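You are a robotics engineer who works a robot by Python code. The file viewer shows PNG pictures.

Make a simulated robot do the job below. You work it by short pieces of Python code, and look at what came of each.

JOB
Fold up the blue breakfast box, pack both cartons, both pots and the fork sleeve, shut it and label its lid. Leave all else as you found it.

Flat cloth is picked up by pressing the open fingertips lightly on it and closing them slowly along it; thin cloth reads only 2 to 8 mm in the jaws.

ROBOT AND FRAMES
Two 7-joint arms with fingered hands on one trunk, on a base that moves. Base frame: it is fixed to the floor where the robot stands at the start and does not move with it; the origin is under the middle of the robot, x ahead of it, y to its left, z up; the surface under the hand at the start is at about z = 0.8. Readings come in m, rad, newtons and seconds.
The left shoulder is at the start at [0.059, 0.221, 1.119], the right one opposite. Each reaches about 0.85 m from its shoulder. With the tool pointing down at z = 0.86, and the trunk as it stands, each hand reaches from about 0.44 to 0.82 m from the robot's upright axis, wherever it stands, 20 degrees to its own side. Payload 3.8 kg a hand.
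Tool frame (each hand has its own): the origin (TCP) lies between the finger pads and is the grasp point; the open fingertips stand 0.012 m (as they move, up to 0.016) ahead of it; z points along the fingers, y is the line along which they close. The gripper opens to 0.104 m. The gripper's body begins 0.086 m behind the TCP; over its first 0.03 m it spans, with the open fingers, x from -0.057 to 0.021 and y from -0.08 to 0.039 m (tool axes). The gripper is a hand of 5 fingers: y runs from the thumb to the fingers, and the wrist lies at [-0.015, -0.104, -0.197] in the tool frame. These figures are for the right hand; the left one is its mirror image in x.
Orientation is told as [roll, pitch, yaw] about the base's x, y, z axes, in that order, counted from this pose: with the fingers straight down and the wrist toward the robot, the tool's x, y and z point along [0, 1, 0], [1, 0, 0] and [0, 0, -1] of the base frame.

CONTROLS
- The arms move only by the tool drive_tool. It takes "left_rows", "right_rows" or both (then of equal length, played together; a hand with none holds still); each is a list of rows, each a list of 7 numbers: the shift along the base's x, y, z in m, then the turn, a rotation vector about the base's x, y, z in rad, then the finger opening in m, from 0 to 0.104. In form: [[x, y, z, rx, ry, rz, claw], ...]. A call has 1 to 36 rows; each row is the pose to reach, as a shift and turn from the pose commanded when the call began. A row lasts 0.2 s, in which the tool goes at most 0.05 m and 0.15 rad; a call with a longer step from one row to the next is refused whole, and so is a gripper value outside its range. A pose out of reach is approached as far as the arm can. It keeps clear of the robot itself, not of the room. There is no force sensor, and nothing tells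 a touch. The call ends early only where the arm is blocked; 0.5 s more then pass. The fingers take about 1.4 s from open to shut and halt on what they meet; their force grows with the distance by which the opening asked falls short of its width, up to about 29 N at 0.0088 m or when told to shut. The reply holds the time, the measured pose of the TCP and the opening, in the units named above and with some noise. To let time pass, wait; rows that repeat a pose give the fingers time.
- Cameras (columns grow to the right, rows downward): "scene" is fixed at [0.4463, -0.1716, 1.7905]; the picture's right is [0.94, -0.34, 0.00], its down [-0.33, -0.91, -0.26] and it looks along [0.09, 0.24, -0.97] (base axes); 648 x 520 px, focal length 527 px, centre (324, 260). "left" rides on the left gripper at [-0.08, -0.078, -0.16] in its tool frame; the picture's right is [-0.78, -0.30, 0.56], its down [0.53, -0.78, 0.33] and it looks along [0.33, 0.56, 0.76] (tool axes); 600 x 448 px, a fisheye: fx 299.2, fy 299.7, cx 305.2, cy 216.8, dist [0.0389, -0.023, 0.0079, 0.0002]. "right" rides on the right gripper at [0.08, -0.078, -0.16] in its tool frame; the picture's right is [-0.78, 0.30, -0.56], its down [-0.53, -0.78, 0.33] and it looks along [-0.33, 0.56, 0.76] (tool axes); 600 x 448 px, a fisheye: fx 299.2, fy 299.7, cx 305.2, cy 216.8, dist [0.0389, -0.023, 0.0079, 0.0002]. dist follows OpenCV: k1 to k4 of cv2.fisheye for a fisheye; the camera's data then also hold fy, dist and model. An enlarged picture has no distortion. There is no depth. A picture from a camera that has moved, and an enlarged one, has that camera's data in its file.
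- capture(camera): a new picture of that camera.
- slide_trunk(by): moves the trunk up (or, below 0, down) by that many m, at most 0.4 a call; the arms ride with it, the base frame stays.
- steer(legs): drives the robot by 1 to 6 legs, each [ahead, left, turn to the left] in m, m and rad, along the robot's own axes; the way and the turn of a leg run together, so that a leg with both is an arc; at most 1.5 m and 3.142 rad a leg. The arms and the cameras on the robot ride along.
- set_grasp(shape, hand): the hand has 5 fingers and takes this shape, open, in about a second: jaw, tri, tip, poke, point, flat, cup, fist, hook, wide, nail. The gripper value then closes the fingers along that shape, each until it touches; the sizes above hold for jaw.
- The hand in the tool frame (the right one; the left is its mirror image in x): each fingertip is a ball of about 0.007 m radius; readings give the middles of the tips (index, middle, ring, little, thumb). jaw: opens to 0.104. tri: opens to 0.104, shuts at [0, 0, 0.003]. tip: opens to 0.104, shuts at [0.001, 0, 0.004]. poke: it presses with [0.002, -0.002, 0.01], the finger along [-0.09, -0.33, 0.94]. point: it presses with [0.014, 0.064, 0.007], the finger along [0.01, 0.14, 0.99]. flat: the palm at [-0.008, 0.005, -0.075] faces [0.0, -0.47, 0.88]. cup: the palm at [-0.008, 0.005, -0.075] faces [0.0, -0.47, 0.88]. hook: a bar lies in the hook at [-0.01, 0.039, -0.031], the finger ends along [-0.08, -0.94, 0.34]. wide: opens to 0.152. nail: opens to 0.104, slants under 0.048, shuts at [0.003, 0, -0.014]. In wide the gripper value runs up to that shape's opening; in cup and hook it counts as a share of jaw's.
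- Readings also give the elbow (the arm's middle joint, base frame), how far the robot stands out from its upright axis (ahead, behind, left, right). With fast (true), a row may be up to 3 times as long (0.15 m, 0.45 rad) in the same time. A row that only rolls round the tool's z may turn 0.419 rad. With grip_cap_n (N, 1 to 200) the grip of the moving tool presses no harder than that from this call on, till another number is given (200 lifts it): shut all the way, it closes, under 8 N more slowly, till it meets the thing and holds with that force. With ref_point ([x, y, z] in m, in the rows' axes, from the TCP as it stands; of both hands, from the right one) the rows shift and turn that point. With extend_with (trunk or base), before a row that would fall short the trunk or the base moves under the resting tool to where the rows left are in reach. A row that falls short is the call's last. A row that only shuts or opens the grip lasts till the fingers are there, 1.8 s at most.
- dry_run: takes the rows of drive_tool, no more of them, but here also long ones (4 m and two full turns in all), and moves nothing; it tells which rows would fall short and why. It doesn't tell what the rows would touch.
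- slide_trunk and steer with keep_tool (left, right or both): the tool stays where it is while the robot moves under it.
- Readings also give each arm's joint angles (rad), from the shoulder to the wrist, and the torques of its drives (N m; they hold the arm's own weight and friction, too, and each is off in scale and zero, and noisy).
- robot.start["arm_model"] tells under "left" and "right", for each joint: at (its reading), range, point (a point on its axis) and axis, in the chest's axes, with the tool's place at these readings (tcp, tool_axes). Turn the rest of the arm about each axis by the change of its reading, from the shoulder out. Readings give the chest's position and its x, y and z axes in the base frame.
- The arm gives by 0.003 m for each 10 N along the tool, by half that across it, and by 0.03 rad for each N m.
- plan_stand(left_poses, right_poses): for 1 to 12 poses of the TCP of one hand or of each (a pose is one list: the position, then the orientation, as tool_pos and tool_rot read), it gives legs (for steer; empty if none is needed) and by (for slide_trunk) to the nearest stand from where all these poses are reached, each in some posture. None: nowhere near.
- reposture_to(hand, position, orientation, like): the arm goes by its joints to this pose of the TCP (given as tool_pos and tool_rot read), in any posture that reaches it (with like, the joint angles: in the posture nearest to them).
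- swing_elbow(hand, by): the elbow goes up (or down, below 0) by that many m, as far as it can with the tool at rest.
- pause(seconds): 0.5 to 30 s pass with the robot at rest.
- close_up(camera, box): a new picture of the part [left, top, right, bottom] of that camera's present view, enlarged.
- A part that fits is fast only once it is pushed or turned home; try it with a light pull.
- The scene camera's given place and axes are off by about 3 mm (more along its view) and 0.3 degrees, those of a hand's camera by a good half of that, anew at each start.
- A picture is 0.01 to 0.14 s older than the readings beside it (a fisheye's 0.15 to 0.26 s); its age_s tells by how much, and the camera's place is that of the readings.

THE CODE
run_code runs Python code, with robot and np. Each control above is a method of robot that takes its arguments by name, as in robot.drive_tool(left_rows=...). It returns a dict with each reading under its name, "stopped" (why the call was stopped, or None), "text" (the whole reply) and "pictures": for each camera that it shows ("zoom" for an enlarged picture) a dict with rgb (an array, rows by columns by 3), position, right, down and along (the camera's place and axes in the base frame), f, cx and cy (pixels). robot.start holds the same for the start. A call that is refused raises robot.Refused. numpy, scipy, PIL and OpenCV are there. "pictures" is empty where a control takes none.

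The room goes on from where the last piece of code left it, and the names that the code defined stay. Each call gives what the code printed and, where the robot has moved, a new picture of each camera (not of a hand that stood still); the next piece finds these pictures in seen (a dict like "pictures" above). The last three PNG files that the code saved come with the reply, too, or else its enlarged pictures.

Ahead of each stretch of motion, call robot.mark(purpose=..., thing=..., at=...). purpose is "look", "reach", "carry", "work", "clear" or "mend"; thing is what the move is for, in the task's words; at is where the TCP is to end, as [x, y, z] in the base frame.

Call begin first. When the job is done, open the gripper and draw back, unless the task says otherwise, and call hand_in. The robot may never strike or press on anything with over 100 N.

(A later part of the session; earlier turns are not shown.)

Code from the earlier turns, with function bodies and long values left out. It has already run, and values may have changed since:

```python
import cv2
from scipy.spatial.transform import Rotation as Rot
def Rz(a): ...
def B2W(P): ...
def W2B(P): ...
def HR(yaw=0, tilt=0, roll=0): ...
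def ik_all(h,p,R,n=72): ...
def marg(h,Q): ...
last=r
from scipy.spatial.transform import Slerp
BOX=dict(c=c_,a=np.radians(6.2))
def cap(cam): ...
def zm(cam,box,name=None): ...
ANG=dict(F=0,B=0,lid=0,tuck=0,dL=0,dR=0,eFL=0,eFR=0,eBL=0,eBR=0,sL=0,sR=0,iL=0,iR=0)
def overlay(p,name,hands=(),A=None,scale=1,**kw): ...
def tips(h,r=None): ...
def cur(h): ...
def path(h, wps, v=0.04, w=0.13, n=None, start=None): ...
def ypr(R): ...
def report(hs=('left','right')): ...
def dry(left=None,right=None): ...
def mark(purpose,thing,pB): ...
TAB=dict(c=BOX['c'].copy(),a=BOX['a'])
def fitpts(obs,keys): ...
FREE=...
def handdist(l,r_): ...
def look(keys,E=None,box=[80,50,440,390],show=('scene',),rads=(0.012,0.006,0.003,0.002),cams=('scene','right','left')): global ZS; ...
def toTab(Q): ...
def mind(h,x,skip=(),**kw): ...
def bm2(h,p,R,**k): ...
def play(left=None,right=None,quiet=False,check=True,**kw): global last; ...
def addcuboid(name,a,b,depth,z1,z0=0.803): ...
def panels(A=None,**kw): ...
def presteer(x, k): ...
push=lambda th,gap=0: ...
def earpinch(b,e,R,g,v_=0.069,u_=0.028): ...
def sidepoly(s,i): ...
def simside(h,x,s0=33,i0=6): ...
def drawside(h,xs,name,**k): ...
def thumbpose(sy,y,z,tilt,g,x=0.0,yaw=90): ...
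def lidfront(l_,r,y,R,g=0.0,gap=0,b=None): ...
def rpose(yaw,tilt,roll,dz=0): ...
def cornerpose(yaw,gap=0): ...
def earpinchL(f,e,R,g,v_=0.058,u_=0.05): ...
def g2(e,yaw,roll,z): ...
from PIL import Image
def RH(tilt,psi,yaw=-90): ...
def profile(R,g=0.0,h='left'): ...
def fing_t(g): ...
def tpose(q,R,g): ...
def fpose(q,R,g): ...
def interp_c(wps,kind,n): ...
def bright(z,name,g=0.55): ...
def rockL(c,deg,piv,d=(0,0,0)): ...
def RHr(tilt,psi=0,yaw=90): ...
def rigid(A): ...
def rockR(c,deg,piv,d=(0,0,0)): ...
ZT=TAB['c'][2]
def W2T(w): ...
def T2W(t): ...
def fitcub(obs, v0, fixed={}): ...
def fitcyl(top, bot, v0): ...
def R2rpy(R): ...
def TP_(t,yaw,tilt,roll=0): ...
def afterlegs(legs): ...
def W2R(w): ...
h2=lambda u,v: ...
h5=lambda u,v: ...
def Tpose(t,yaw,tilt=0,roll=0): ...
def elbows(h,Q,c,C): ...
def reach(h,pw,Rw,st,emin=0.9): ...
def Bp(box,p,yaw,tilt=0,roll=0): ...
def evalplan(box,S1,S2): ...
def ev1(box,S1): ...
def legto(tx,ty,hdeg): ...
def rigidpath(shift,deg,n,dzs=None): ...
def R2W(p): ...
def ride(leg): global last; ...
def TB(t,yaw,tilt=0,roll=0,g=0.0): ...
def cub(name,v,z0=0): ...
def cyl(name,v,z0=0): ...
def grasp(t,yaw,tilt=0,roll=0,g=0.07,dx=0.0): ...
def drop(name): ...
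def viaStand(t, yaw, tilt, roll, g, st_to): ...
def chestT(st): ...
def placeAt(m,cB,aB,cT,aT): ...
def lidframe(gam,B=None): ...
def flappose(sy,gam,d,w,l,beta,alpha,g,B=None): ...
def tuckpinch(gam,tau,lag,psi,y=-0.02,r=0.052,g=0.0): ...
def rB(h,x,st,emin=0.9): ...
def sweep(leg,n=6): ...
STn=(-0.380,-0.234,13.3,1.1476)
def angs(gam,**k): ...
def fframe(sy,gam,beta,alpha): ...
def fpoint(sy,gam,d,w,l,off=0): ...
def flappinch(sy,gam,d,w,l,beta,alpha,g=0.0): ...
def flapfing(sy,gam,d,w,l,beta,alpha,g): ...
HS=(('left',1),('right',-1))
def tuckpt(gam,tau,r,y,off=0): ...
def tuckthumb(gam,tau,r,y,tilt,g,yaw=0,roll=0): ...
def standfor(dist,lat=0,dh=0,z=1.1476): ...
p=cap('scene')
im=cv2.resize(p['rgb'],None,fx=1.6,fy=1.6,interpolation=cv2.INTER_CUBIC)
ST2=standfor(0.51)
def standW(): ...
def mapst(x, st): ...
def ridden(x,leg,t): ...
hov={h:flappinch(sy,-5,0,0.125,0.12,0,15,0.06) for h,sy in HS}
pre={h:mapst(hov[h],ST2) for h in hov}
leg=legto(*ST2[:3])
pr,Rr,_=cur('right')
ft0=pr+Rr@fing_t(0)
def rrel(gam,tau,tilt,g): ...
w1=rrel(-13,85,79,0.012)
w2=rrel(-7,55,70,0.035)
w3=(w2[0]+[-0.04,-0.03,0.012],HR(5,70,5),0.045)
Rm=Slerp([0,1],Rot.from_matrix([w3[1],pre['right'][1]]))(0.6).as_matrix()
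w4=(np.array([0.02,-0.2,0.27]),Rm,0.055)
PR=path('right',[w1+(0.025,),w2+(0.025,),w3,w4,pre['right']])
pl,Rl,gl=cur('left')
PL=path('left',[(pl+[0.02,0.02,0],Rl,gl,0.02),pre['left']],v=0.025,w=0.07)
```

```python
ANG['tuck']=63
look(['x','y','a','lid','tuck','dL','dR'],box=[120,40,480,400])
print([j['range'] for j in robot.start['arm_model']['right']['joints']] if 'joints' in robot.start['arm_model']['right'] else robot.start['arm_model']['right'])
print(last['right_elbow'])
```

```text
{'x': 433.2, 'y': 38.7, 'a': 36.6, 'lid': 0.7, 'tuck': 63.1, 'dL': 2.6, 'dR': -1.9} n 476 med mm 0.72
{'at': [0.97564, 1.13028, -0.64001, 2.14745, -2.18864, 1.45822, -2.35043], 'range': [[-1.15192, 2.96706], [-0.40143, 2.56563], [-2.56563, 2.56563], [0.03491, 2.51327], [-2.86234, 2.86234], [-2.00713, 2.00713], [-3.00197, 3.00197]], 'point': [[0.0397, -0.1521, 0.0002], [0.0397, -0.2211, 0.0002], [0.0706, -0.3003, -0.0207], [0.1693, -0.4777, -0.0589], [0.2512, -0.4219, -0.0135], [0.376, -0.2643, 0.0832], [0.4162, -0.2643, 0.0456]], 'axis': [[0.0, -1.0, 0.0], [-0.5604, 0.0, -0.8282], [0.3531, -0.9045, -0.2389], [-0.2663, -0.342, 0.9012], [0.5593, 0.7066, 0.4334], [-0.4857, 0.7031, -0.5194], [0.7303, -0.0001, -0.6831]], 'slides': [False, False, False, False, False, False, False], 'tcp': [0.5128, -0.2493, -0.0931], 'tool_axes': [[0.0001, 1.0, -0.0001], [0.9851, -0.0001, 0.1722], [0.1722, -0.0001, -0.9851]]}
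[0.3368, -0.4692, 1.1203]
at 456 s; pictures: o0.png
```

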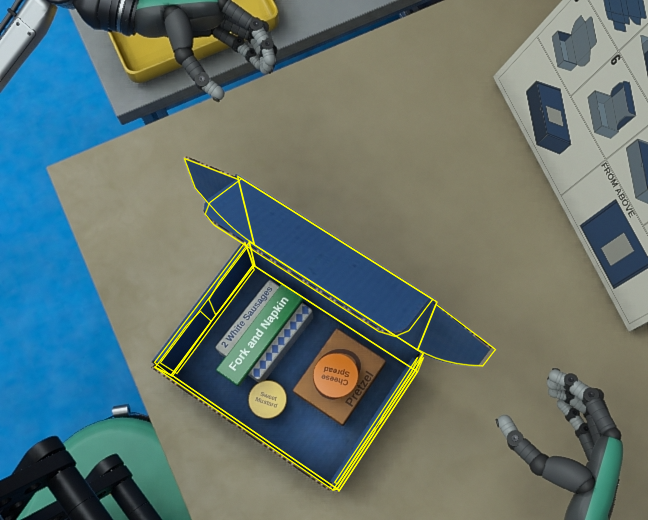

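```python
def seqDE(sy):
    S=[flappinch(sy,-4,0,0.09,0.12,0,15,0.05),flappinch(sy,-4,0,0.05,0.12,0,15,0.0)]
    S+=[flappinch(sy,-5,d,0.05,0.12,b,15) for d,b in ((15,20),(30,30),(45,35),(60,36))]
    S+=[flapfing(sy,-5,d,0.05,0.12,b,15,0.05) for d,b in ((80,33),(100,30),(115,30))]
    S+=[flappose(sy,-4,60,0.04,0.118,10,15,0.06)]+[flappose(sy,gm,100,0.04,0.118,25,15,0.04) for gm in (-4,15,30,45,58)]
    return S
SF=[(np.array([0.0,-0.2,0.24]),HR(0,20,45),0.05),(np.array([-0.07,-0.08,0.25]),HR(-15,5,10),0.05)]+[tuckthumb(gm,ta,0.045,-0.03,ti,g,-15) for gm,ta,ti,g in ((58,55,0,0.055),(58,80,20,0.05),(58,108,39,0.041),(70,105,30,0.041))]
dry(right=[mapst(x,ST2) for x in seqDE(-1)+SF]); dry(left=[mapst(x,ST2) for x in seqDE(1)])
def branches(h,x,st):
    c,C=chestT(st); Q=ik_all(h,C.T@(B2W(x[0])-c),C.T@Rz(BOX['a'])@x[1],n=48); Q=Q[(Q[:,1]>0.1)&(Q[:,1]<1.9)&(Q[:,0]<2.2)]
    out=[]
    for m in (Q[:,5]<0,(Q[:,5]>0)&(Q[:,6]>0),(Q[:,5]>0)&(Q[:,6]<0)):
        q=Q[m]
        if len(q): i=np.argmax(marg(h,q)); out.append((round(float(marg(h,q)[i]),2),q[i].round(1).tolist()))
        else: out.append(None)
    return out
for x in seqDE(-1)+SF: print(branches('right',x,ST2))
```

```text
21 right hand would fall short: row 17, 18, 19, 20, 21 (row 17: the arm would meet the robot's body; short by 0.136 m and 0.75 rad; another posture of the arm reaches the last pose; with extend_with the robot looks for a place from which the rows are in reach)
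right fingertips at the last pose, as now bent (base frame): [[0.464, 0.037, 0.933], [0.465, 0.02, 0.933], [0.464, 0.003, 0.936], [0.461, -0.012, 0.948], [0.399, 0.026, 0.896]]
15 every row is in reach
left fingertips at the last pose, as now bent (base frame): [[0.442, 0.17, 0.967], [0.456, 0.179, 0.961], [0.468, 0.191, 0.956], [0.476, 0.207, 0.958], [0.403, 0.192, 0.908]]
[(1.0, [0.7, 0.7, -0.2, 1.4, 1.8, -1.0, 0.5]), (0.24, [1.9, 1.1, -2.2, 1.4, 0.2, 0.6, 2.8]), (0.34, [0.7, 0.6, -0.0, 1.4, -1.5, 1.2, -2.7])]
[(1.02, [0.7, 0.8, -0.4, 1.5, 1.8, -0.9, 0.5]), (0.28, [2.0, 1.0, -2.3, 1.5, 0.4, 0.5, 2.6]), (0.41, [0.7, 0.6, -0.1, 1.5, -1.5, 1.1, -2.6])]
[(0.73, [1.0, 0.7, -0.6, 1.1, 2.1, -1.3, 0.2]), (0.24, [1.9, 0.8, -2.2, 1.1, 0.3, 1.1, 2.8]), (0.12, [0.9, 0.3, 0.0, 1.1, -1.6, 1.6, -2.9])]
[(0.55, [1.2, 0.6, -0.7, 0.9, 2.2, -1.5, 0.1]), (0.28, [1.9, 0.7, -2.3, 0.9, 0.4, 1.3, 2.7]), (0.0, [1.1, 0.3, -0.0, 0.9, -1.5, 1.7, -3.0])]
[(0.5, [1.2, 0.6, -0.8, 0.8, 2.3, -1.5, -0.0]), (0.28, [1.8, 0.6, -2.3, 0.8, 0.4, 1.4, 2.7]), None]
[(0.52, [1.2, 0.6, -0.8, 0.9, 2.3, -1.5, 0.0]), (0.29, [1.8, 0.6, -2.2, 0.9, 0.3, 1.4, 2.7]), None]
[(0.57, [1.0, 0.7, -0.5, 1.2, 2.2, -1.4, 0.2]), (0.27, [1.9, 0.8, -2.2, 1.2, 0.2, 1.2, 2.7]), (0.13, [0.9, 0.3, 0.1, 1.2, -1.5, 1.8, -2.9])]
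[(0.66, [0.9, 0.7, -0.5, 1.3, 2.1, -1.3, 0.2]), (0.26, [1.9, 0.9, -2.2, 1.3, 0.2, 1.1, 2.7]), (0.2, [0.8, 0.3, 0.1, 1.3, -1.6, 1.7, -2.8])]
[(0.68, [0.9, 0.7, -0.5, 1.3, 2.1, -1.3, 0.3]), (0.25, [1.9, 0.9, -2.1, 1.3, 0.2, 1.1, 2.8]), (0.21, [0.8, 0.3, 0.1, 1.3, -1.6, 1.7, -2.8])]
[(0.91, [0.9, 0.6, -0.4, 1.3, 1.8, -1.1, 0.4]), (0.27, [1.9, 0.9, -2.2, 1.3, 0.3, 0.7, 2.7]), (0.26, [0.8, 0.4, -0.1, 1.3, -1.5, 1.2, -2.7])]
[(0.74, [1.1, 0.6, -0.6, 1.1, 2.1, -1.3, 0.2]), (0.3, [1.9, 0.7, -2.2, 1.1, 0.4, 1.0, 2.7]), (0.11, [0.9, 0.3, -0.1, 1.1, -1.5, 1.5, -2.9])]
[(0.81, [0.8, 0.6, -0.3, 1.4, 2.0, -1.2, -0.0]), (0.6, [1.7, 0.9, -1.9, 1.4, 0.2, 0.9, 2.4]), None]
[(0.85, [0.6, 0.6, -0.3, 1.5, 2.0, -1.1, -0.3]), (0.85, [1.5, 1.0, -1.7, 1.5, 0.1, 0.8, 2.1]), None]
[(0.84, [0.5, 0.5, -0.1, 1.6, 2.0, -1.2, -0.6]), (0.9, [1.2, 1.1, -1.4, 1.6, 0.1, 0.8, 1.8]), None]
[(0.79, [0.4, 0.5, -0.1, 1.6, 2.1, -1.2, -0.9]), (0.88, [1.4, 1.1, -1.7, 1.6, 0.3, 0.8, 1.3]), None]
[(0.34, [0.3, 1.5, -0.2, 2.2, 1.6, -0.3, 0.7]), None, (0.34, [0.3, 1.5, -0.2, 2.2, -1.5, 0.3, -2.5])]
[(0.19, [2.2, 0.8, -1.7, 2.3, 1.2, -1.5, 1.8]), None, (0.19, [2.2, 0.8, -1.7, 2.3, -1.9, 1.5, -1.3])]
[(0.37, [2.2, 0.5, -1.9, 2.1, 1.2, -1.5, 1.9]), None, (0.37, [2.2, 0.5, -1.9, 2.1, -1.9, 1.5, -1.3])]
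[(0.24, [2.1, 0.4, -2.0, 2.3, 0.9, -1.7, 2.2]), None, (0.24, [2.1, 0.4, -2.0, 2.3, -2.3, 1.7, -1.0])]
[(0.24, [0.5, 0.2, -1.0, 2.3, -0.8, -1.7, 1.0]), None, (0.24, [0.5, 0.2, -1.0, 2.3, 2.3, 1.7, -2.2])]
[(0.26, [0.4, 0.2, -0.9, 2.3, -0.8, -1.7, 0.9]), None, (0.26, [0.4, 0.2, -0.9, 2.3, 2.4, 1.7, -2.2])]
at 456 s; pictures: scene
```

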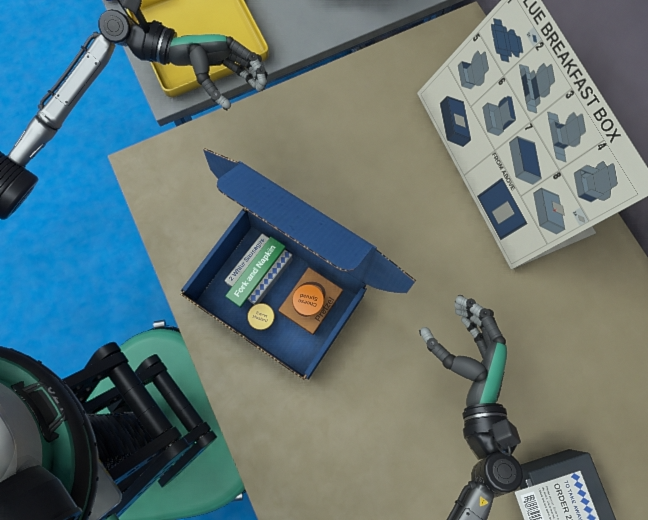

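```python
ST2=standfor(0.51); leg=legto(*ST2[:3])
mark('reach','dust flaps of the lid',hov['right'][0])
ride(leg); report(); print(last['chest position'])
STn=(*W2T([*last['robot x, y, heading'][:2],ZT])[:2],np.degrees(last['robot x, y, heading'][2]-TAB['a']),1.1476); print(STn,ST2)
look(['x','y','a','lid','tuck','dL','dR'],box=[120,40,480,400],show=('scene','left','right'))
```

```text
stand [-0.37  -0.412] 30.5 t 458.0 None
left p [0.1066 0.2505 0.2033] err [-1.5 -2.   0.4] ypr [ -0.2  -4.8 -74.6] g 0.0582 q [0.724, 0.642, -0.07, 1.319, 1.714, -1.178, 0.412] tq [13.79, 6.55, 5.63, 5.41, 1.05, 0.55, -0.15]
right p [ 0.109  -0.246   0.1995] err [ 0.3  1.3 -3.4] ypr [-0.5 -5.2 75.1] g 0.0594 q [1.534, 1.133, -1.614, 1.314, -0.171, 0.714, 3.026] tq [13.74, 2.36, 8.4, -0.19, 0.64, -0.08, 0.11]
[0.029, -0.2579, 1.1537]
(np.float64(-0.3695661836636062), np.float64(-0.4117064102674593), np.float64(30.469298888372684), 1.1476) (np.float64(-0.3693592108738015), np.float64(-0.4135882494823316), np.float64(30.388414194453205), 1.1476)
{'x': 433.4, 'y': 38.8, 'a': 36.5, 'lid': 0.4, 'tuck': 63.2, 'dL': 1.4, 'dR': -2.6} n 541 med mm 0.76
at 458 s; pictures: scene, right, left, o0.png, o1.png, o2.png
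```

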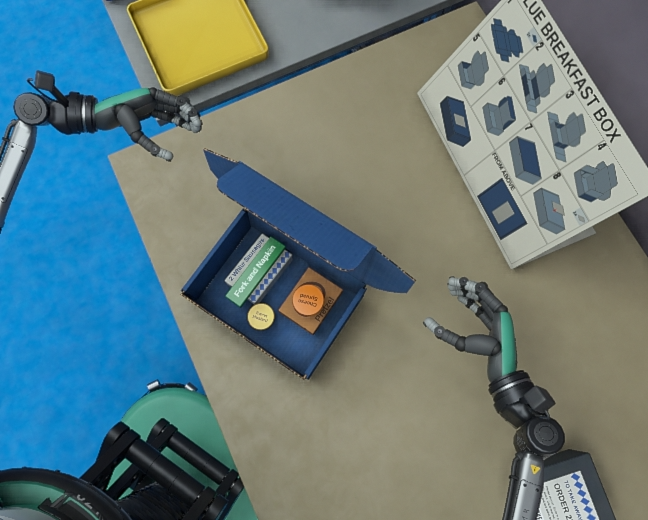

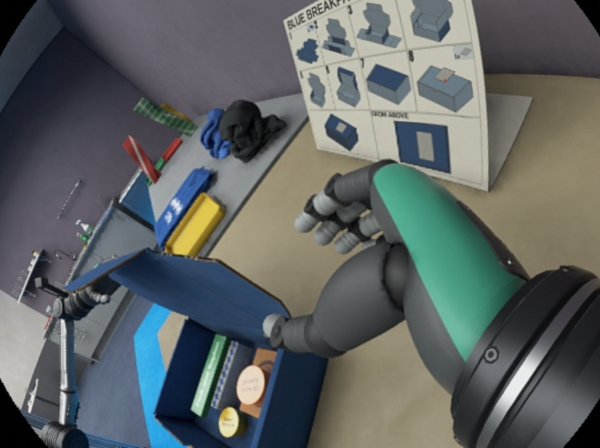

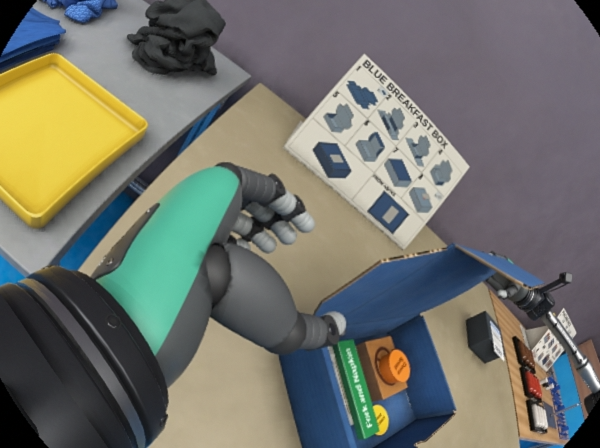

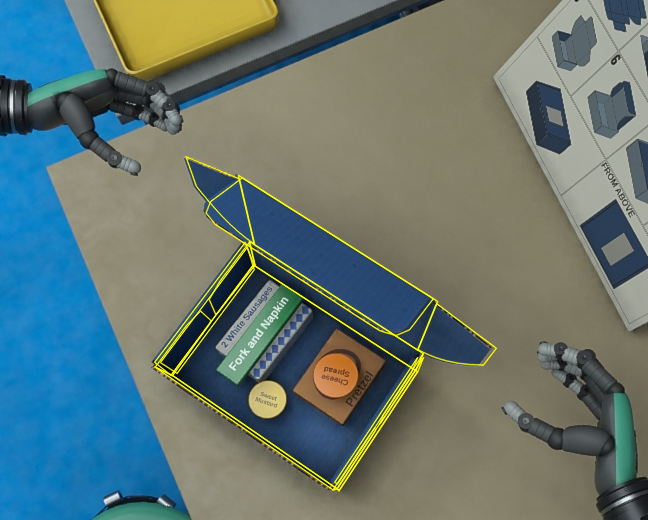

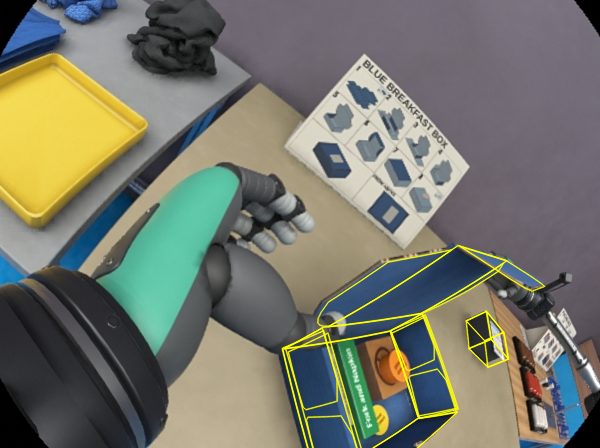

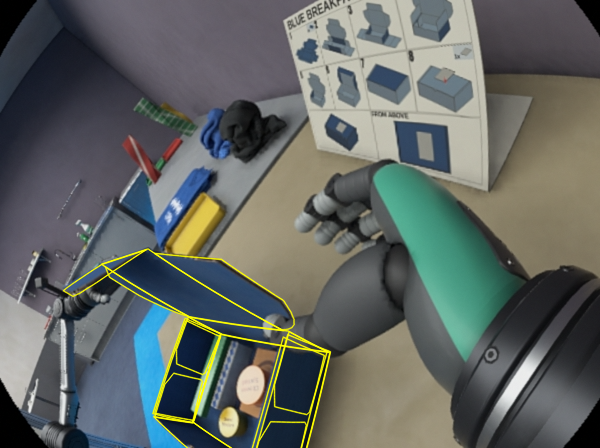

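```python
gm=ANG['B']+ANG['lid']-90; print(gm)
P_={}
for h,sy in HS:
    d0=ANG['dL' if sy>0 else 'dR']
    a=flappinch(sy,gm,d0,0.05,0.12,0,15,0.025)
    P_[h]=path(h,[a],v=0.02,n=6)+[(a[0],a[1],0.0)]
    print([mind(h,x) for x in P_[h]])
mark('reach','dust flaps of the lid',P_['right'][-1][0])
play(left=P_['left'],right=P_['right'],grip_cap_n=15)
look(['x','y','a','lid','tuck','dL','dR'],box=[120,40,480,400],show=('scene',))
```

```text
-3.5011961871422272
[(0.047, 'dL/th'), (0.033, 'dL/th'), (0.022, 'dL/th'), (0.015, 'dL/th'), (0.013, 'dL/th'), (0.011, 'dL/idx'), (-0.009, 'dL/th')]
[(0.044, 'dR/idx'), (0.031, 'dR/idx'), (0.021, 'dR/idx'), (0.015, 'dR/mid'), (0.012, 'dR/mid'), (0.011, 'dR/mid'), (-0.009, 'dR/th')]
t 462.3 rows 7
left p [0.1013 0.1739 0.2048] err [-1.9 -1.   1.6] ypr [ -0.3  -3.3 -74.5] g 0.0006 q [0.67, 0.576, -0.138, 1.499, 1.607, -1.044, 0.531] tq [13.35, 5.84, 5.68, 5.3, 0.77, 0.79, -0.1]
right p [ 0.107  -0.1746  0.1994] err [ 0.2  0.3 -3.6] ypr [-0.4 -3.6 75.1] g 0.0 q [1.674, 1.086, -1.805, 1.487, -0.019, 0.496, 2.923] tq [15.04, 0.23, 9.71, -0.68, 0.76, 0.0, 0.19]
{'x': 430.4, 'y': 37.4, 'a': 36.6, 'lid': -1.0, 'tuck': 61.4, 'dL': 4.0, 'dR': 1.4} n 502 med mm 0.73
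at 462 s; pictures: scene, right, left, o0.png
```

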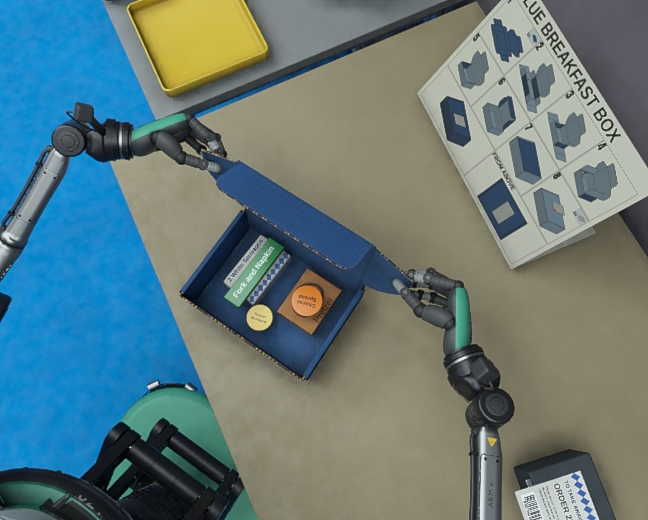

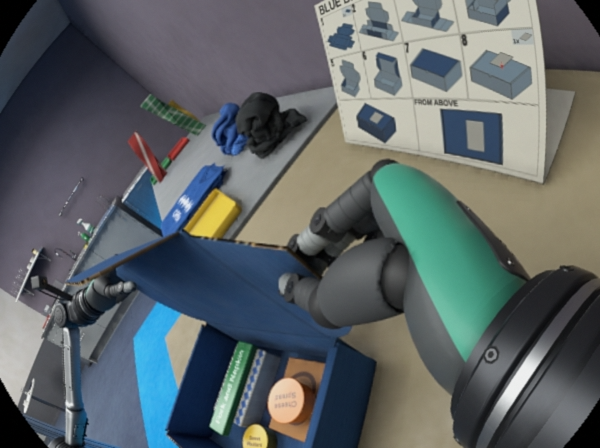

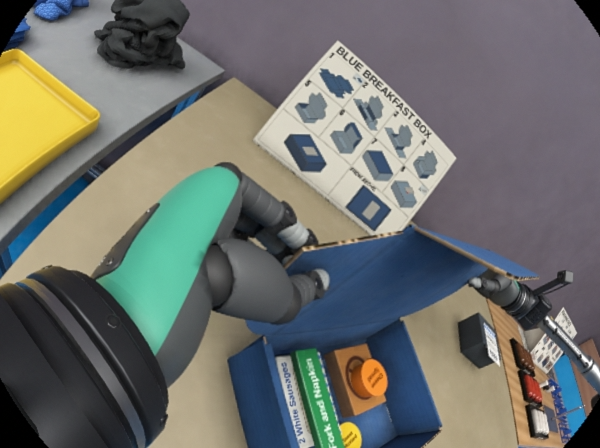

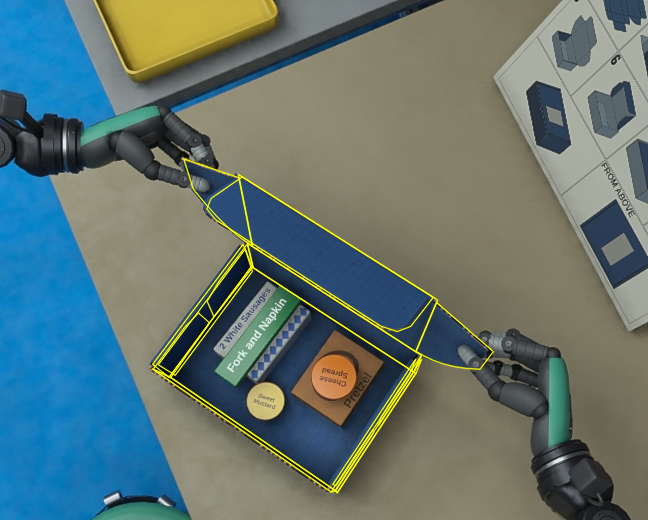

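```python
gm=-5
P_={}
for h,sy in HS:
    W=[flappinch(sy,gm,d,0.05,0.12,b,15,0) for d,b in ((11,15),(22,26),(34,33),(47,36),(60,37))]
    P_[h]=path(h,W,v=0.012,w=0.09,n=10)
    print([x[0].round(3).tolist() for x in P_[h]])
mark('work','dust flaps of the lid',P_['right'][-1][0])
play(left=P_['left'],right=P_['right'])
ANG.update(dL=60,dR=60)
look(['x','y','a','lid','tuck','dL','dR'],box=[120,40,480,400],show=('scene',))
```

```text
[[0.106, 0.174, 0.203], [0.104, 0.174, 0.203], [0.101, 0.174, 0.204], [0.098, 0.174, 0.204], [0.094, 0.173, 0.204], [0.09, 0.171, 0.204], [0.084, 0.168, 0.205], [0.077, 0.162, 0.206], [0.069, 0.154, 0.206], [0.066, 0.149, 0.207]]
[[0.108, -0.176, 0.203], [0.105, -0.175, 0.203], [0.101, -0.174, 0.204], [0.098, -0.174, 0.204], [0.094, -0.173, 0.204], [0.09, -0.171, 0.204], [0.085, -0.168, 0.205], [0.077, -0.162, 0.206], [0.069, -0.154, 0.206], [0.066, -0.149, 0.207]]
t 464.8 rows 10
left p [0.0642 0.151  0.2081] err [-2.   1.7  1.6] ypr [-37.2  -3.7 -77.3] g 0.0006 q [1.073, 0.412, -0.265, 0.873, 1.84, -1.686, 0.096] tq [17.62, -2.47, 2.06, 6.44, 1.76, 0.31, -0.05]
right p [ 0.0647 -0.1541  0.2042] err [-1.5 -4.8 -2.3] ypr [37.3 -4.  78.1] g 0.0 q [1.618, 0.7, -1.778, 0.846, -0.047, 1.393, 2.854] tq [17.72, -4.84, 7.64, 1.04, 1.93, -0.59, 0.37]
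{'x': 432.3, 'y': 33.0, 'a': 35.0, 'lid': -1.7, 'tuck': 58.1, 'dL': 54.1, 'dR': 68.7} n 296 med mm 1.32
at 465 s; pictures: scene, right, left, o0.png
```

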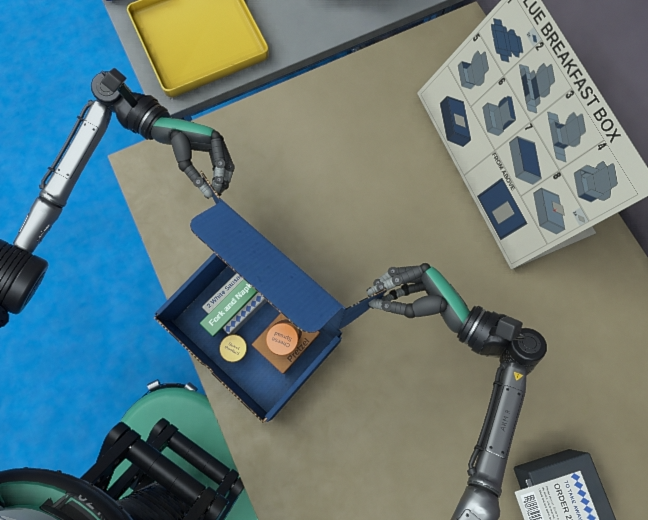

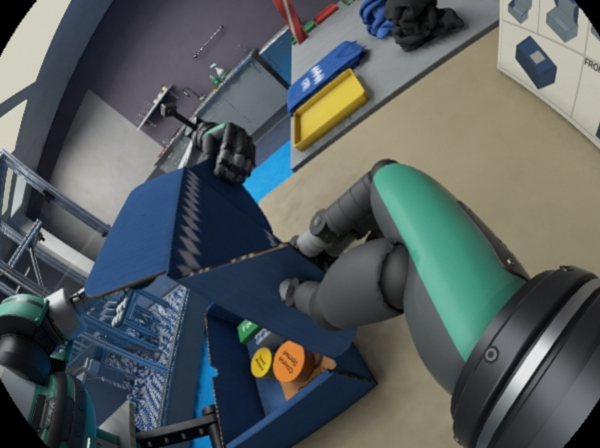

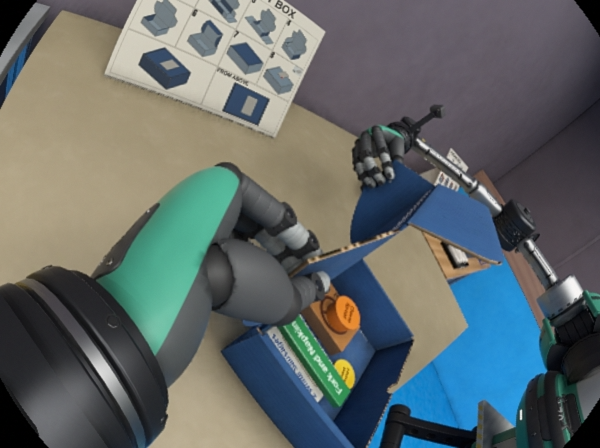

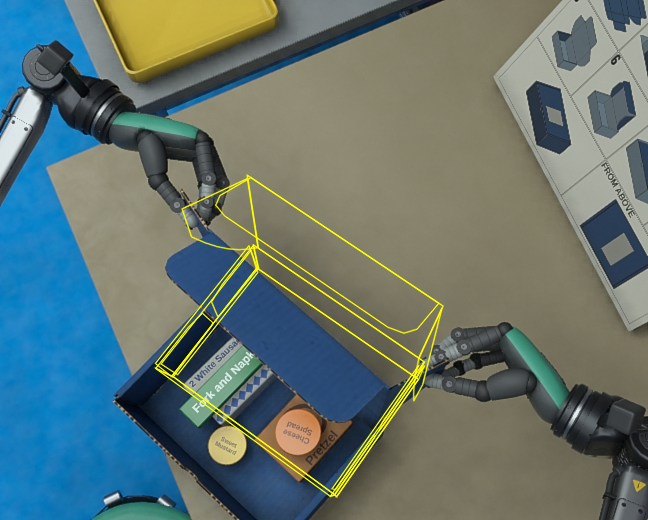

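```python
BPREV=(np.array([0.4334,0.0388,0.8038]),np.radians(36.5))
cap('scene'); ZS=zm('scene',[130,170,430,440],'a.png'); print(ZS['rgb'].shape)
print(W2T(last['left_tool_pos']),W2T(last['right_tool_pos']))
```

```text
(520, 648, 3)
[0.04658997 0.00609272 0.2081    ] [ 0.20140704 -0.25676489  0.2042    ]
at 465 s; pictures: a.png
```

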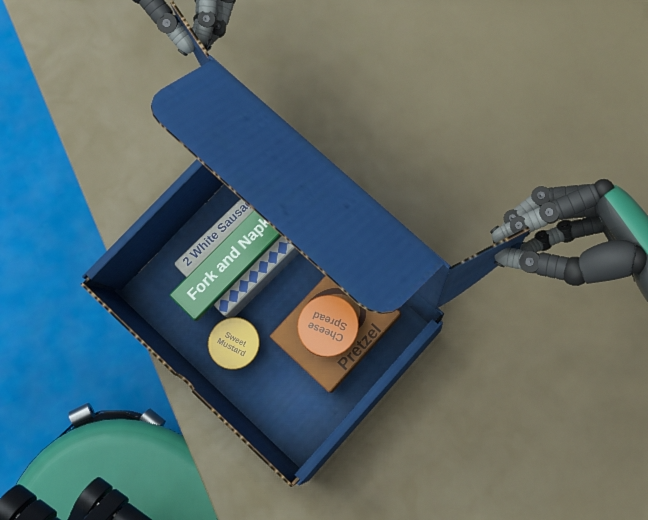

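```python
ANG.update(dL=-20,dR=-60,lid=5,tuck=62)
obs=[(ZS,85,284,('F',2)),(ZS,292,485,('F',1)),(ZS,447,267,('lid',1)),(ZS,212,58,('lid',2)),(ZS,440,310,('lid',0))]
fitpts(obs,['x','y','a','lid'])
look(['x','y','a','lid','tuck','dL','dR'],box=[120,120,460,440],show=('scene','left','right'))
print('TAB',toTab(np.zeros(3)),np.degrees(BOX['a']-TAB['a']),[toTab(np.array([-0.0915,s*0.133,0])).round(3) for s in (1,-1)])
report()
for h,sy in HS:
    o,el,en=lidframe(ANG['B']+ANG['lid']-90); t=tips(h); q=t-o-[0,sy*0.122,0]
    print(h,np.c_[q@el,q[:,1]*sy,q@en].round(3).tolist())
```

```text
{'x': np.float64(369.6), 'y': np.float64(-5.3), 'a': np.float64(28.4), 'lid': np.float64(1.9)} res mm [2.3 1.5 3.8 1.1 2.1]
{'x': 370.3, 'y': -6.8, 'a': 28.7, 'lid': 3.0, 'tuck': 55.0, 'dL': -17.6, 'dR': -75.6} n 475 med mm 0.78
TAB [ 0.00311495 -0.19411097  0.        ] 22.518647964168327 [array([-0.132, -0.106,  0.   ]), array([-0.03 , -0.352,  0.   ])]
left p [0.1168 0.1683 0.2081] err [-2.2  1.4  1.6] ypr [-29.3  -3.7 -77.3] g 0.0006 q [1.073, 0.412, -0.265, 0.873, 1.84, -1.686, 0.096] tq [17.62, -2.47, 2.06, 6.44, 1.76, 0.31, -0.05]
right p [ 0.1592 -0.1338  0.2042] err [-0.9 -4.9 -2.3] ypr [45.2 -4.  78.1] g 0.0 q [1.618, 0.7, -1.778, 0.846, -0.047, 1.393, 2.854] tq [17.72, -4.84, 7.64, 1.04, 1.93, -0.59, 0.37]
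left [[0.13, 0.041, -0.021], [0.115, 0.044, -0.022], [0.099, 0.05, -0.025], [0.087, 0.065, -0.03], [0.126, 0.048, -0.01]]
right [[0.128, 0.006, -0.059], [0.11, 0.009, -0.062], [0.093, 0.012, -0.067], [0.084, 0.028, -0.075], [0.121, 0.018, -0.05]]
at 465 s; pictures: o0.png, o1.png, o2.png
```

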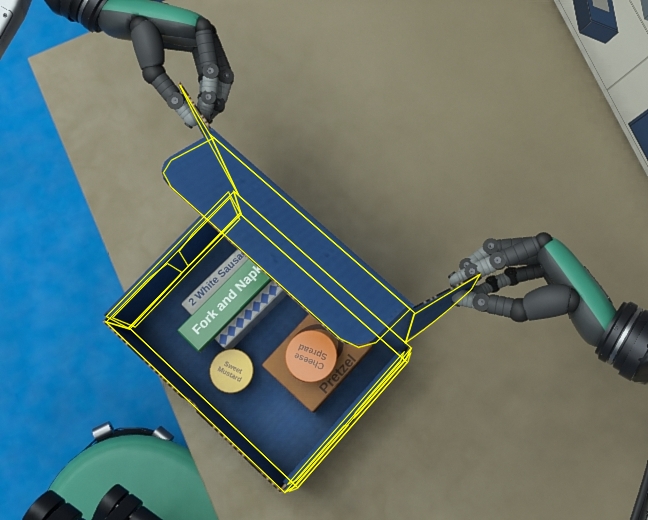

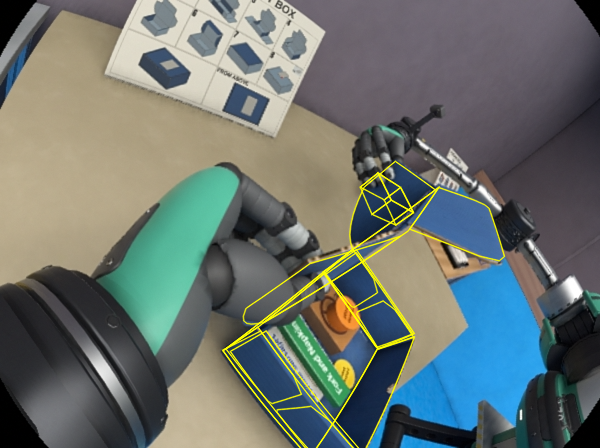

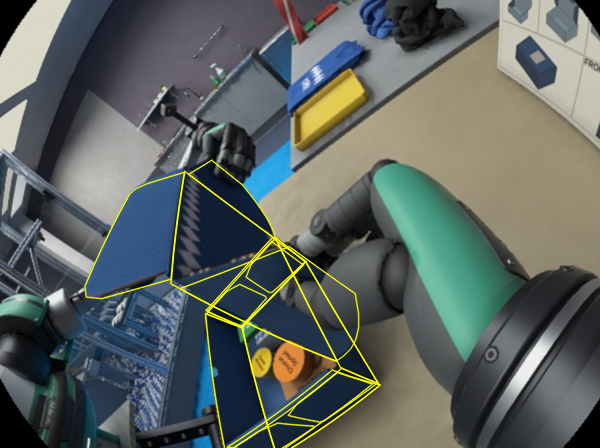

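```python
BNOW=(BOX['c'].copy(),BOX['a']); BT=(BPREV[0]+Rz(BPREV[1])@[0.03,0,0],BPREV[1])
def inframe(x,fr):  # pose given in box frame fr -> present box frame
    return (W2B(fr[0]+Rz(fr[1])@x[0]),Rz(fr[1]-BOX['a'])@x[1])+tuple(x[2:])
P_={}; N=16
for h,sy in HS:
    d0,w0,b0,b1=((-19,0.048,29.3,-15) if sy>0 else (-77,0.0565,45.2,-30))
    def f(s):
        fr=(BNOW[0]+(BT[0]-BNOW[0])*s,BNOW[1]+(BT[1]-BNOW[1])*s)
        return inframe(flappinch(sy,-1-6*s,d0*(1-s),w0+(0.0505-w0)*s,0.1205,b0+(b1-b0)*s,15,0.0),fr)
    c=cur(h); x0=f(0); dp=c[0]-x0[0]; dR_=Rot.from_matrix(c[1]@x0[1].T).as_rotvec(); print(h,dp.round(4),np.degrees(dR_).round(1))
    wt=np.ones(N); wt[0]=wt[-1]=0.5; ss=np.cumsum(wt)/wt.sum()
    P_[h]=[(f(s)[0]+dp*(1-s),Rot.from_rotvec(dR_*(1-s)).as_matrix()@f(s)[1],0.0) for s in ss]
print([round(np.linalg.norm(a[0]-b[0]),4) for a,b in zip(P_['left'],P_['right'])])
print([W2T(B2W(P_[h][-1][0])).round(3) for h in P_])
dry(P_['left'],P_['right'])
```

```text
left [ 0.0028 -0.003   0.003 ] [-0.7  4.   0.2]
right [0.0037 0.0079 0.0037] [-0.7  4.  -0.3]
[np.float64(0.3017), np.float64(0.3076), np.float64(0.3132), np.float64(0.3185), np.float64(0.3234), np.float64(0.3279), np.float64(0.3321), np.float64(0.3358), np.float64(0.3391), np.float64(0.3421), np.float64(0.3445), np.float64(0.3466), np.float64(0.3482), np.float64(0.3494), np.float64(0.3501), np.float64(0.3503)]
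[array([0.104, 0.067, 0.203]), array([ 0.28 , -0.236,  0.203])]
16 every row is in reach
left fingertips at the last pose, as now bent (base frame): [[0.449, 0.262, 1.011], [0.444, 0.264, 0.996], [0.436, 0.268, 0.982], [0.422, 0.276, 0.971], [0.439, 0.253, 1.008]]
right fingertips at the last pose, as now bent (base frame): [[0.652, -0.013, 1.009], [0.652, -0.018, 0.992], [0.654, -0.026, 0.975], [0.65, -0.044, 0.967], [0.637, -0.018, 1.003]]
at 465 s; pictures: scene
```

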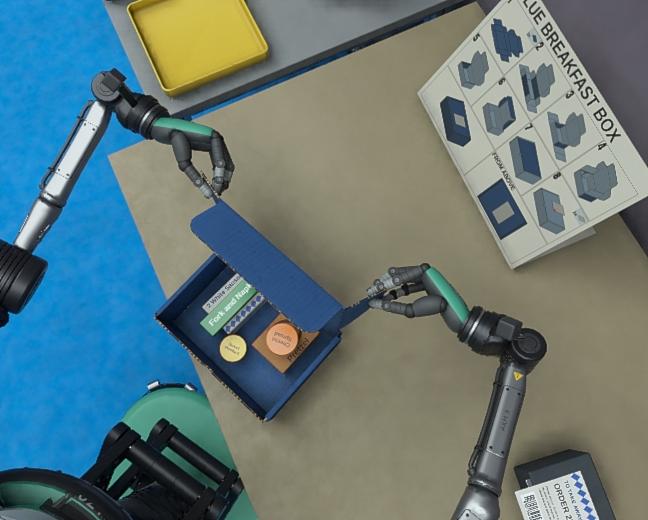

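```python
mark('mend','dust flaps of the lid',P_['right'][-1][0])
play(left=P_['left'],right=P_['right'],grip_cap_n=200)
BOX['c'],BOX['a']=BT[0].copy(),BT[1]; ANG.update(dL=5,dR=0,lid=-4,tuck=62)
cap('scene'); ZS=zm('scene',[160,80,460,400],'a.png'); overlay(ZS,'b.png')
```

```text
t 468.5 rows 16
left p [0.1921 0.1989 0.2042] err [-1.3 -3.6  1.1] ypr [ 22.2  -6.2 -72.7] g 0.0003 q [0.679, 0.6, -0.227, 1.587, 1.299, -0.848, 0.901] tq [14.02, 5.15, 7.31, 5.14, 0.44, 1.56, 0.03]
right p [ 0.2396 -0.1419  0.2019] err [-0.5  2.8 -1.3] ypr [-22.5  -6.1  71.4] g 0.0 q [1.588, 1.122, -1.658, 1.799, 0.4, -0.318, 2.606] tq [12.3, 2.68, 8.85, -1.53, -0.33, -0.19, 0.28]
at 469 s; pictures: scene, right, left, a.png, b.png
```

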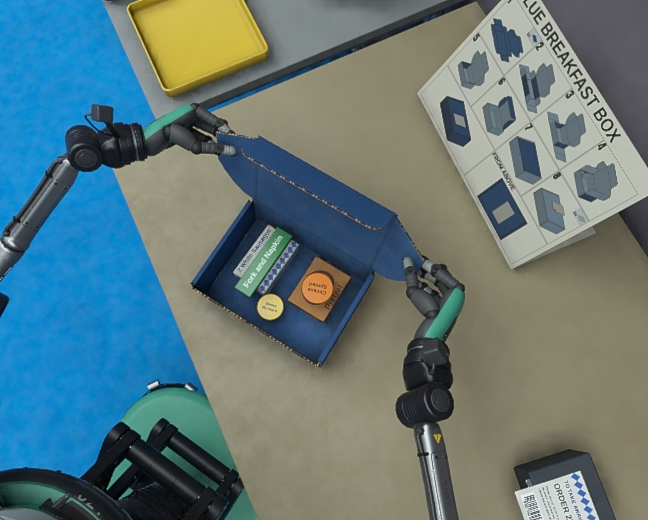

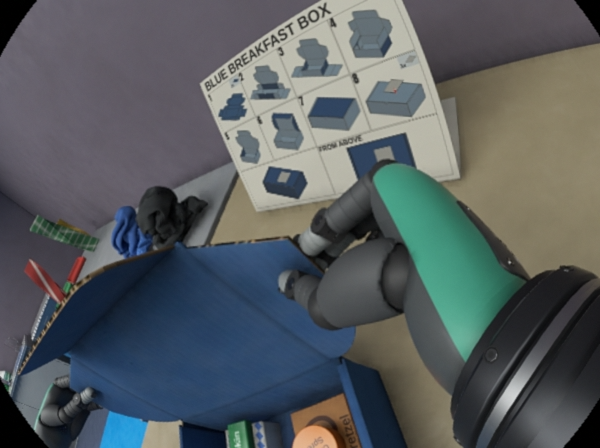

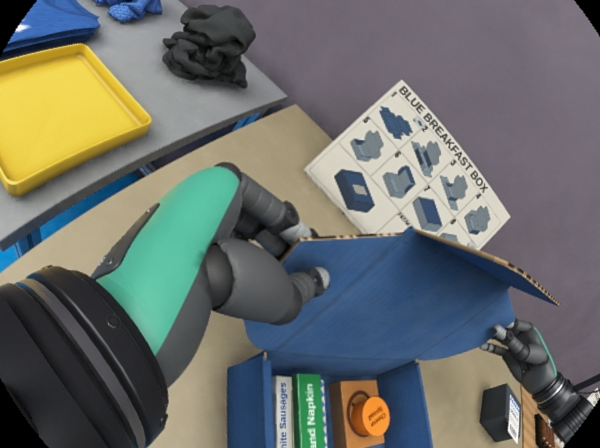

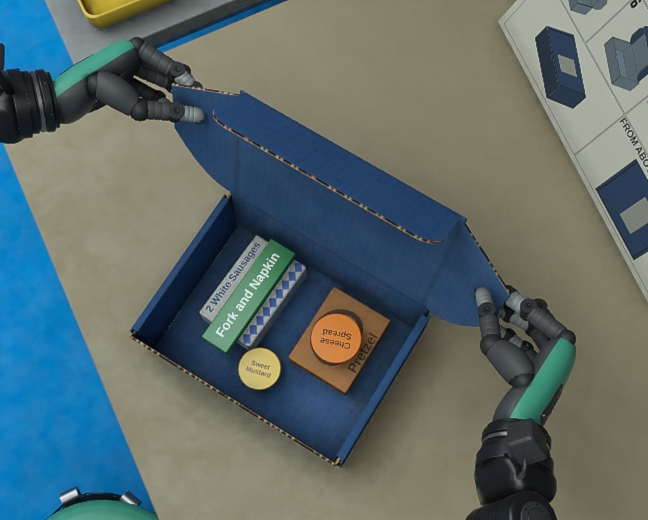

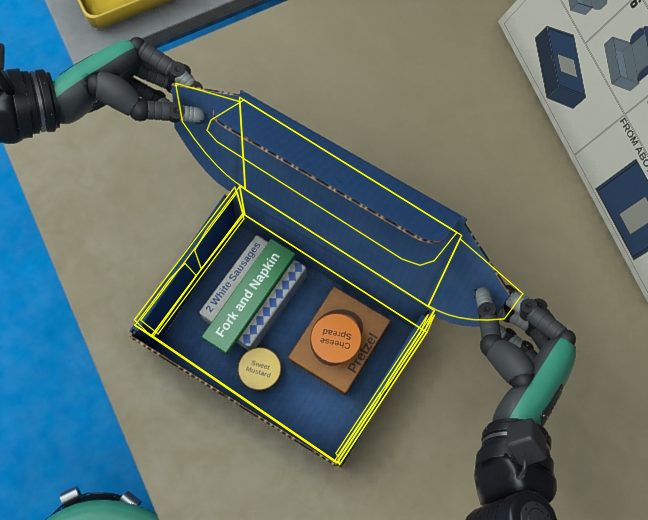

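```python
ANG.update(dL=15,dR=25,lid=-9,tuck=62)
obs=[(ZS,131,334,('F',2)),(ZS,339,466,('F',1)),(ZS,466,219,('lid',1)),(ZS,242,91,('lid',2)),(ZS,429,313,('lid',0)),(ZS,231,193,('lid',3))]
fitpts(obs,['x','y','a','lid'])
look(['x','y','a','lid','tuck','dL','dR'],box=[160,80,460,400],show=('scene','left','right'))
def flapstate():
    for h,sy in HS:
        o,el,en=lidframe(ANG['B']+ANG['lid']-90); t=tips(h); q=t-o-[0,sy*0.122,0]; A=np.c_[q@el,q[:,1]*sy,q@en]; m=(A[4]+A[:2].mean(0))/2
        print(h,A.round(3).tolist(),'l,w,d',m[0].round(3),np.hypot(m[1],m[2]).round(4),np.degrees(np.arctan2(m[2],m[1])).round(1))
flapstate(); report(); print('robot frame',W2R(BOX['c']),np.degrees(BOX['a']-last['robot x, y, heading'][2]))
```

```text
{'x': np.float64(452.7), 'y': np.float64(50.9), 'a': np.float64(38.6), 'lid': np.float64(-10.6)} res mm [2.5 2.9 1.1 0.4 7.8 8.1]
{'x': 454.6, 'y': 50.9, 'a': 38.7, 'lid': -9.7, 'tuck': 60.7, 'dL': 9.2, 'dR': 19.3} n 461 med mm 0.78
left [[0.13, 0.043, -0.002], [0.113, 0.049, -0.002], [0.098, 0.058, -0.0], [0.087, 0.071, 0.003], [0.124, 0.046, 0.01]] l,w,d 0.123 0.0461 4.9
right [[0.124, 0.049, 0.011], [0.109, 0.053, 0.011], [0.092, 0.059, 0.015], [0.08, 0.071, 0.024], [0.119, 0.046, 0.022]] l,w,d 0.117 0.0509 18.8
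left p [0.1218 0.1703 0.2042] err [-1.9 -3.3  1.1] ypr [ 12.2  -6.2 -72.7] g 0.0003 q [0.679, 0.6, -0.227, 1.587, 1.299, -0.848, 0.901] tq [14.02, 5.15, 7.31, 5.14, 0.44, 1.56, 0.03]
right p [ 0.1096 -0.1735  0.2019] err [-0.   2.9 -1.3] ypr [-32.4  -6.1  71.4] g 0.0 q [1.588, 1.122, -1.658, 1.799, 0.4, -0.318, 2.606] tq [12.3, 2.68, 8.85, -1.53, -0.33, -0.19, 0.28]
robot frame [ 0.5335863  -0.00465508  0.8038    ] 2.1314697563187046
at 469 s; pictures: o0.png, o1.png, o2.png
```

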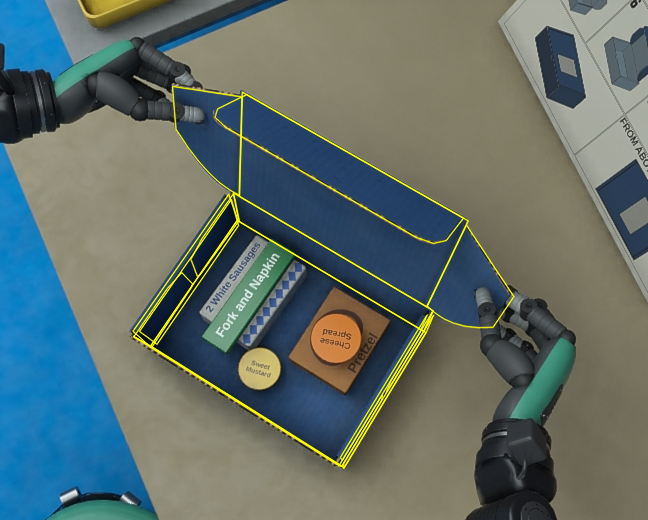

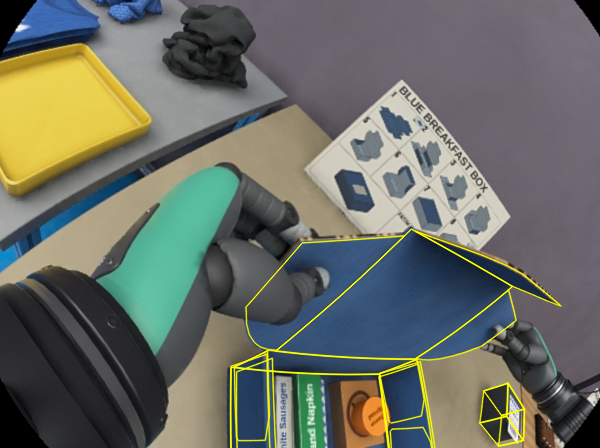

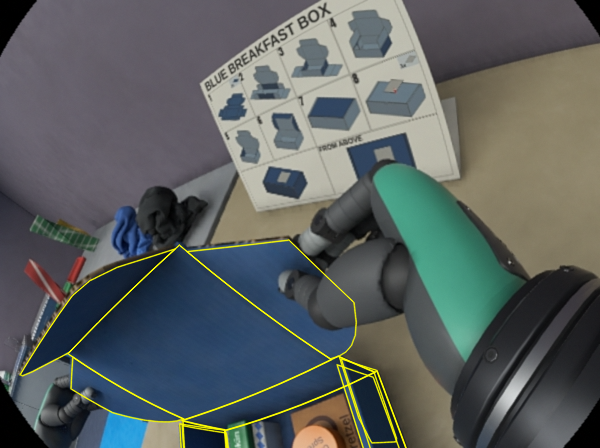

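```python
gm0=ANG['B']+ANG['lid']-90; P_={}; N=11
wt=np.ones(N); wt[0]=wt[-1]=0.5; ss=np.cumsum(wt)/wt.sum()
for h,sy in HS:
    d0,w0,l0,b0=((6,0.047,0.122,-12.2) if sy>0 else (19,0.050,0.119,-32.4))
    def f(s):
        d=d0+(75-d0)*s; b=np.interp(s,[0,0.35,1],[b0,-42 if sy>0 else -44,-60])
        return flappinch(sy,gm0+(-7-gm0)*s,d,w0,l0,b,15,0.0)
    c=cur(h); x0=f(0); dp=c[0]-x0[0]; dR_=Rot.from_matrix(c[1]@x0[1].T).as_rotvec(); print(h,dp.round(4),np.degrees(dR_).round(1))
    P_[h]=[(f(s)[0]+dp*np.array([1-s,max(0,1-3*s),1]),Rot.from_rotvec(dR_).as_matrix()@f(s)[1],0.0) for s in ss]
    print([mind(h,x,skip=('dL','dR'),lid=gm0+(-7-gm0)*s+90-ANG['B']) for x,s in zip(P_[h],ss)][::2])
    print([x[0].round(3).tolist() for x in P_[h]][::2], ypr(P_[h][-1][1]), (P_[h][-1][1][:,2]).round(2))
print(handdist(P_['left'][-1],P_['right'][-1]))
dry(P_['left'],P_['right'])
```

```text
left [ 0.0029  0.002  -0.0001] [ 0.4 -6.7  0.6]
[(0.038, 'lid/idx'), (0.037, 'lid/idx'), (0.036, 'lid/idx'), (0.036, 'lid/idx'), (0.035, 'lid/idx'), (0.035, 'lid/idx')]
[[0.12, 0.173, 0.204], [0.105, 0.168, 0.207], [0.092, 0.162, 0.209], [0.08, 0.154, 0.21], [0.07, 0.144, 0.21], [0.065, 0.136, 0.21]] [ 60.6   0.1 -74.5] [ 0.84 -0.47 -0.27]
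right [ 0.0015 -0.0047 -0.0001] [ 0.3 -6.7  0.2]
[(0.043, 'lid/idx'), (0.04, 'lid/idx'), (0.039, 'lid/idx'), (0.039, 'lid/idx'), (0.038, 'lid/idx'), (0.038, 'lid/idx')]
[[0.107, -0.175, 0.204], [0.095, -0.167, 0.206], [0.084, -0.16, 0.207], [0.074, -0.152, 0.208], [0.066, -0.143, 0.208], [0.061, -0.136, 0.208]] [-59.8  -0.4  74.9] [ 0.83  0.49 -0.26]
(np.float64(0.164), 'wrist', 'wrist')
11 every row is in reach
left fingertips at the last pose, as now bent (base frame): [[0.424, 0.201, 1.02], [0.42, 0.199, 1.003], [0.411, 0.197, 0.989], [0.396, 0.194, 0.978], [0.423, 0.189, 1.015]]
right fingertips at the last pose, as now bent (base frame): [[0.592, -0.015, 1.012], [0.591, -0.018, 0.998], [0.586, -0.027, 0.982], [0.578, -0.04, 0.971], [0.58, -0.013, 1.009]]
at 469 s; pictures: scene
```

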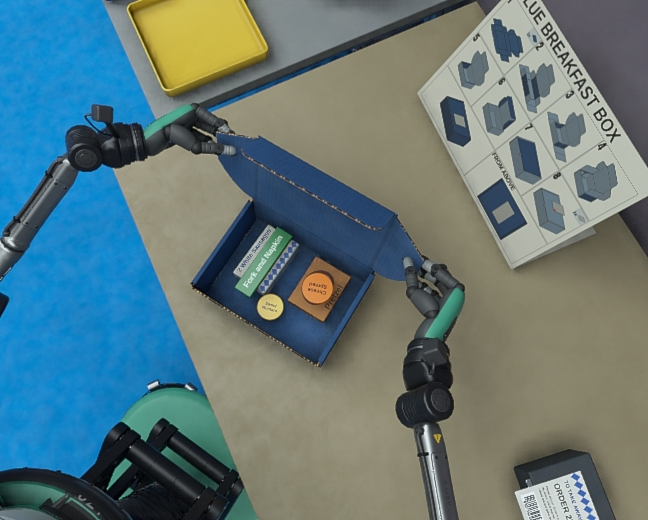

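```python
mark('work','dust flaps of the lid',P_['right'][-1][0])
play(left=P_['left'],right=P_['right'])
ANG.update(dL=75,dR=75,lid=-3)
look([],box=[160,80,460,400],show=('scene',))
```

```text
t 471.4 rows 11
left p [0.0626 0.139  0.2112] err [-1.9  3.4  1. ] ypr [ 61.1   0.6 -73.9] g 0.0003 q [0.347, 0.201, -0.384, 2.152, -0.499, -1.14, 2.028] tq [11.07, -2.16, 0.11, 7.21, 0.11, 2.23, -0.01]
right p [ 0.0604 -0.1414  0.2043] err [-0.9 -5.  -3.3] ypr [-60.7  -0.5  74.9] g 0.0 q [1.059, 0.925, -1.189, 2.133, -0.152, -1.257, 2.845] tq [12.0, -0.71, 7.2, 4.76, -1.04, 1.43, 0.09]
at 471 s; pictures: scene, right, left, o0.png
```

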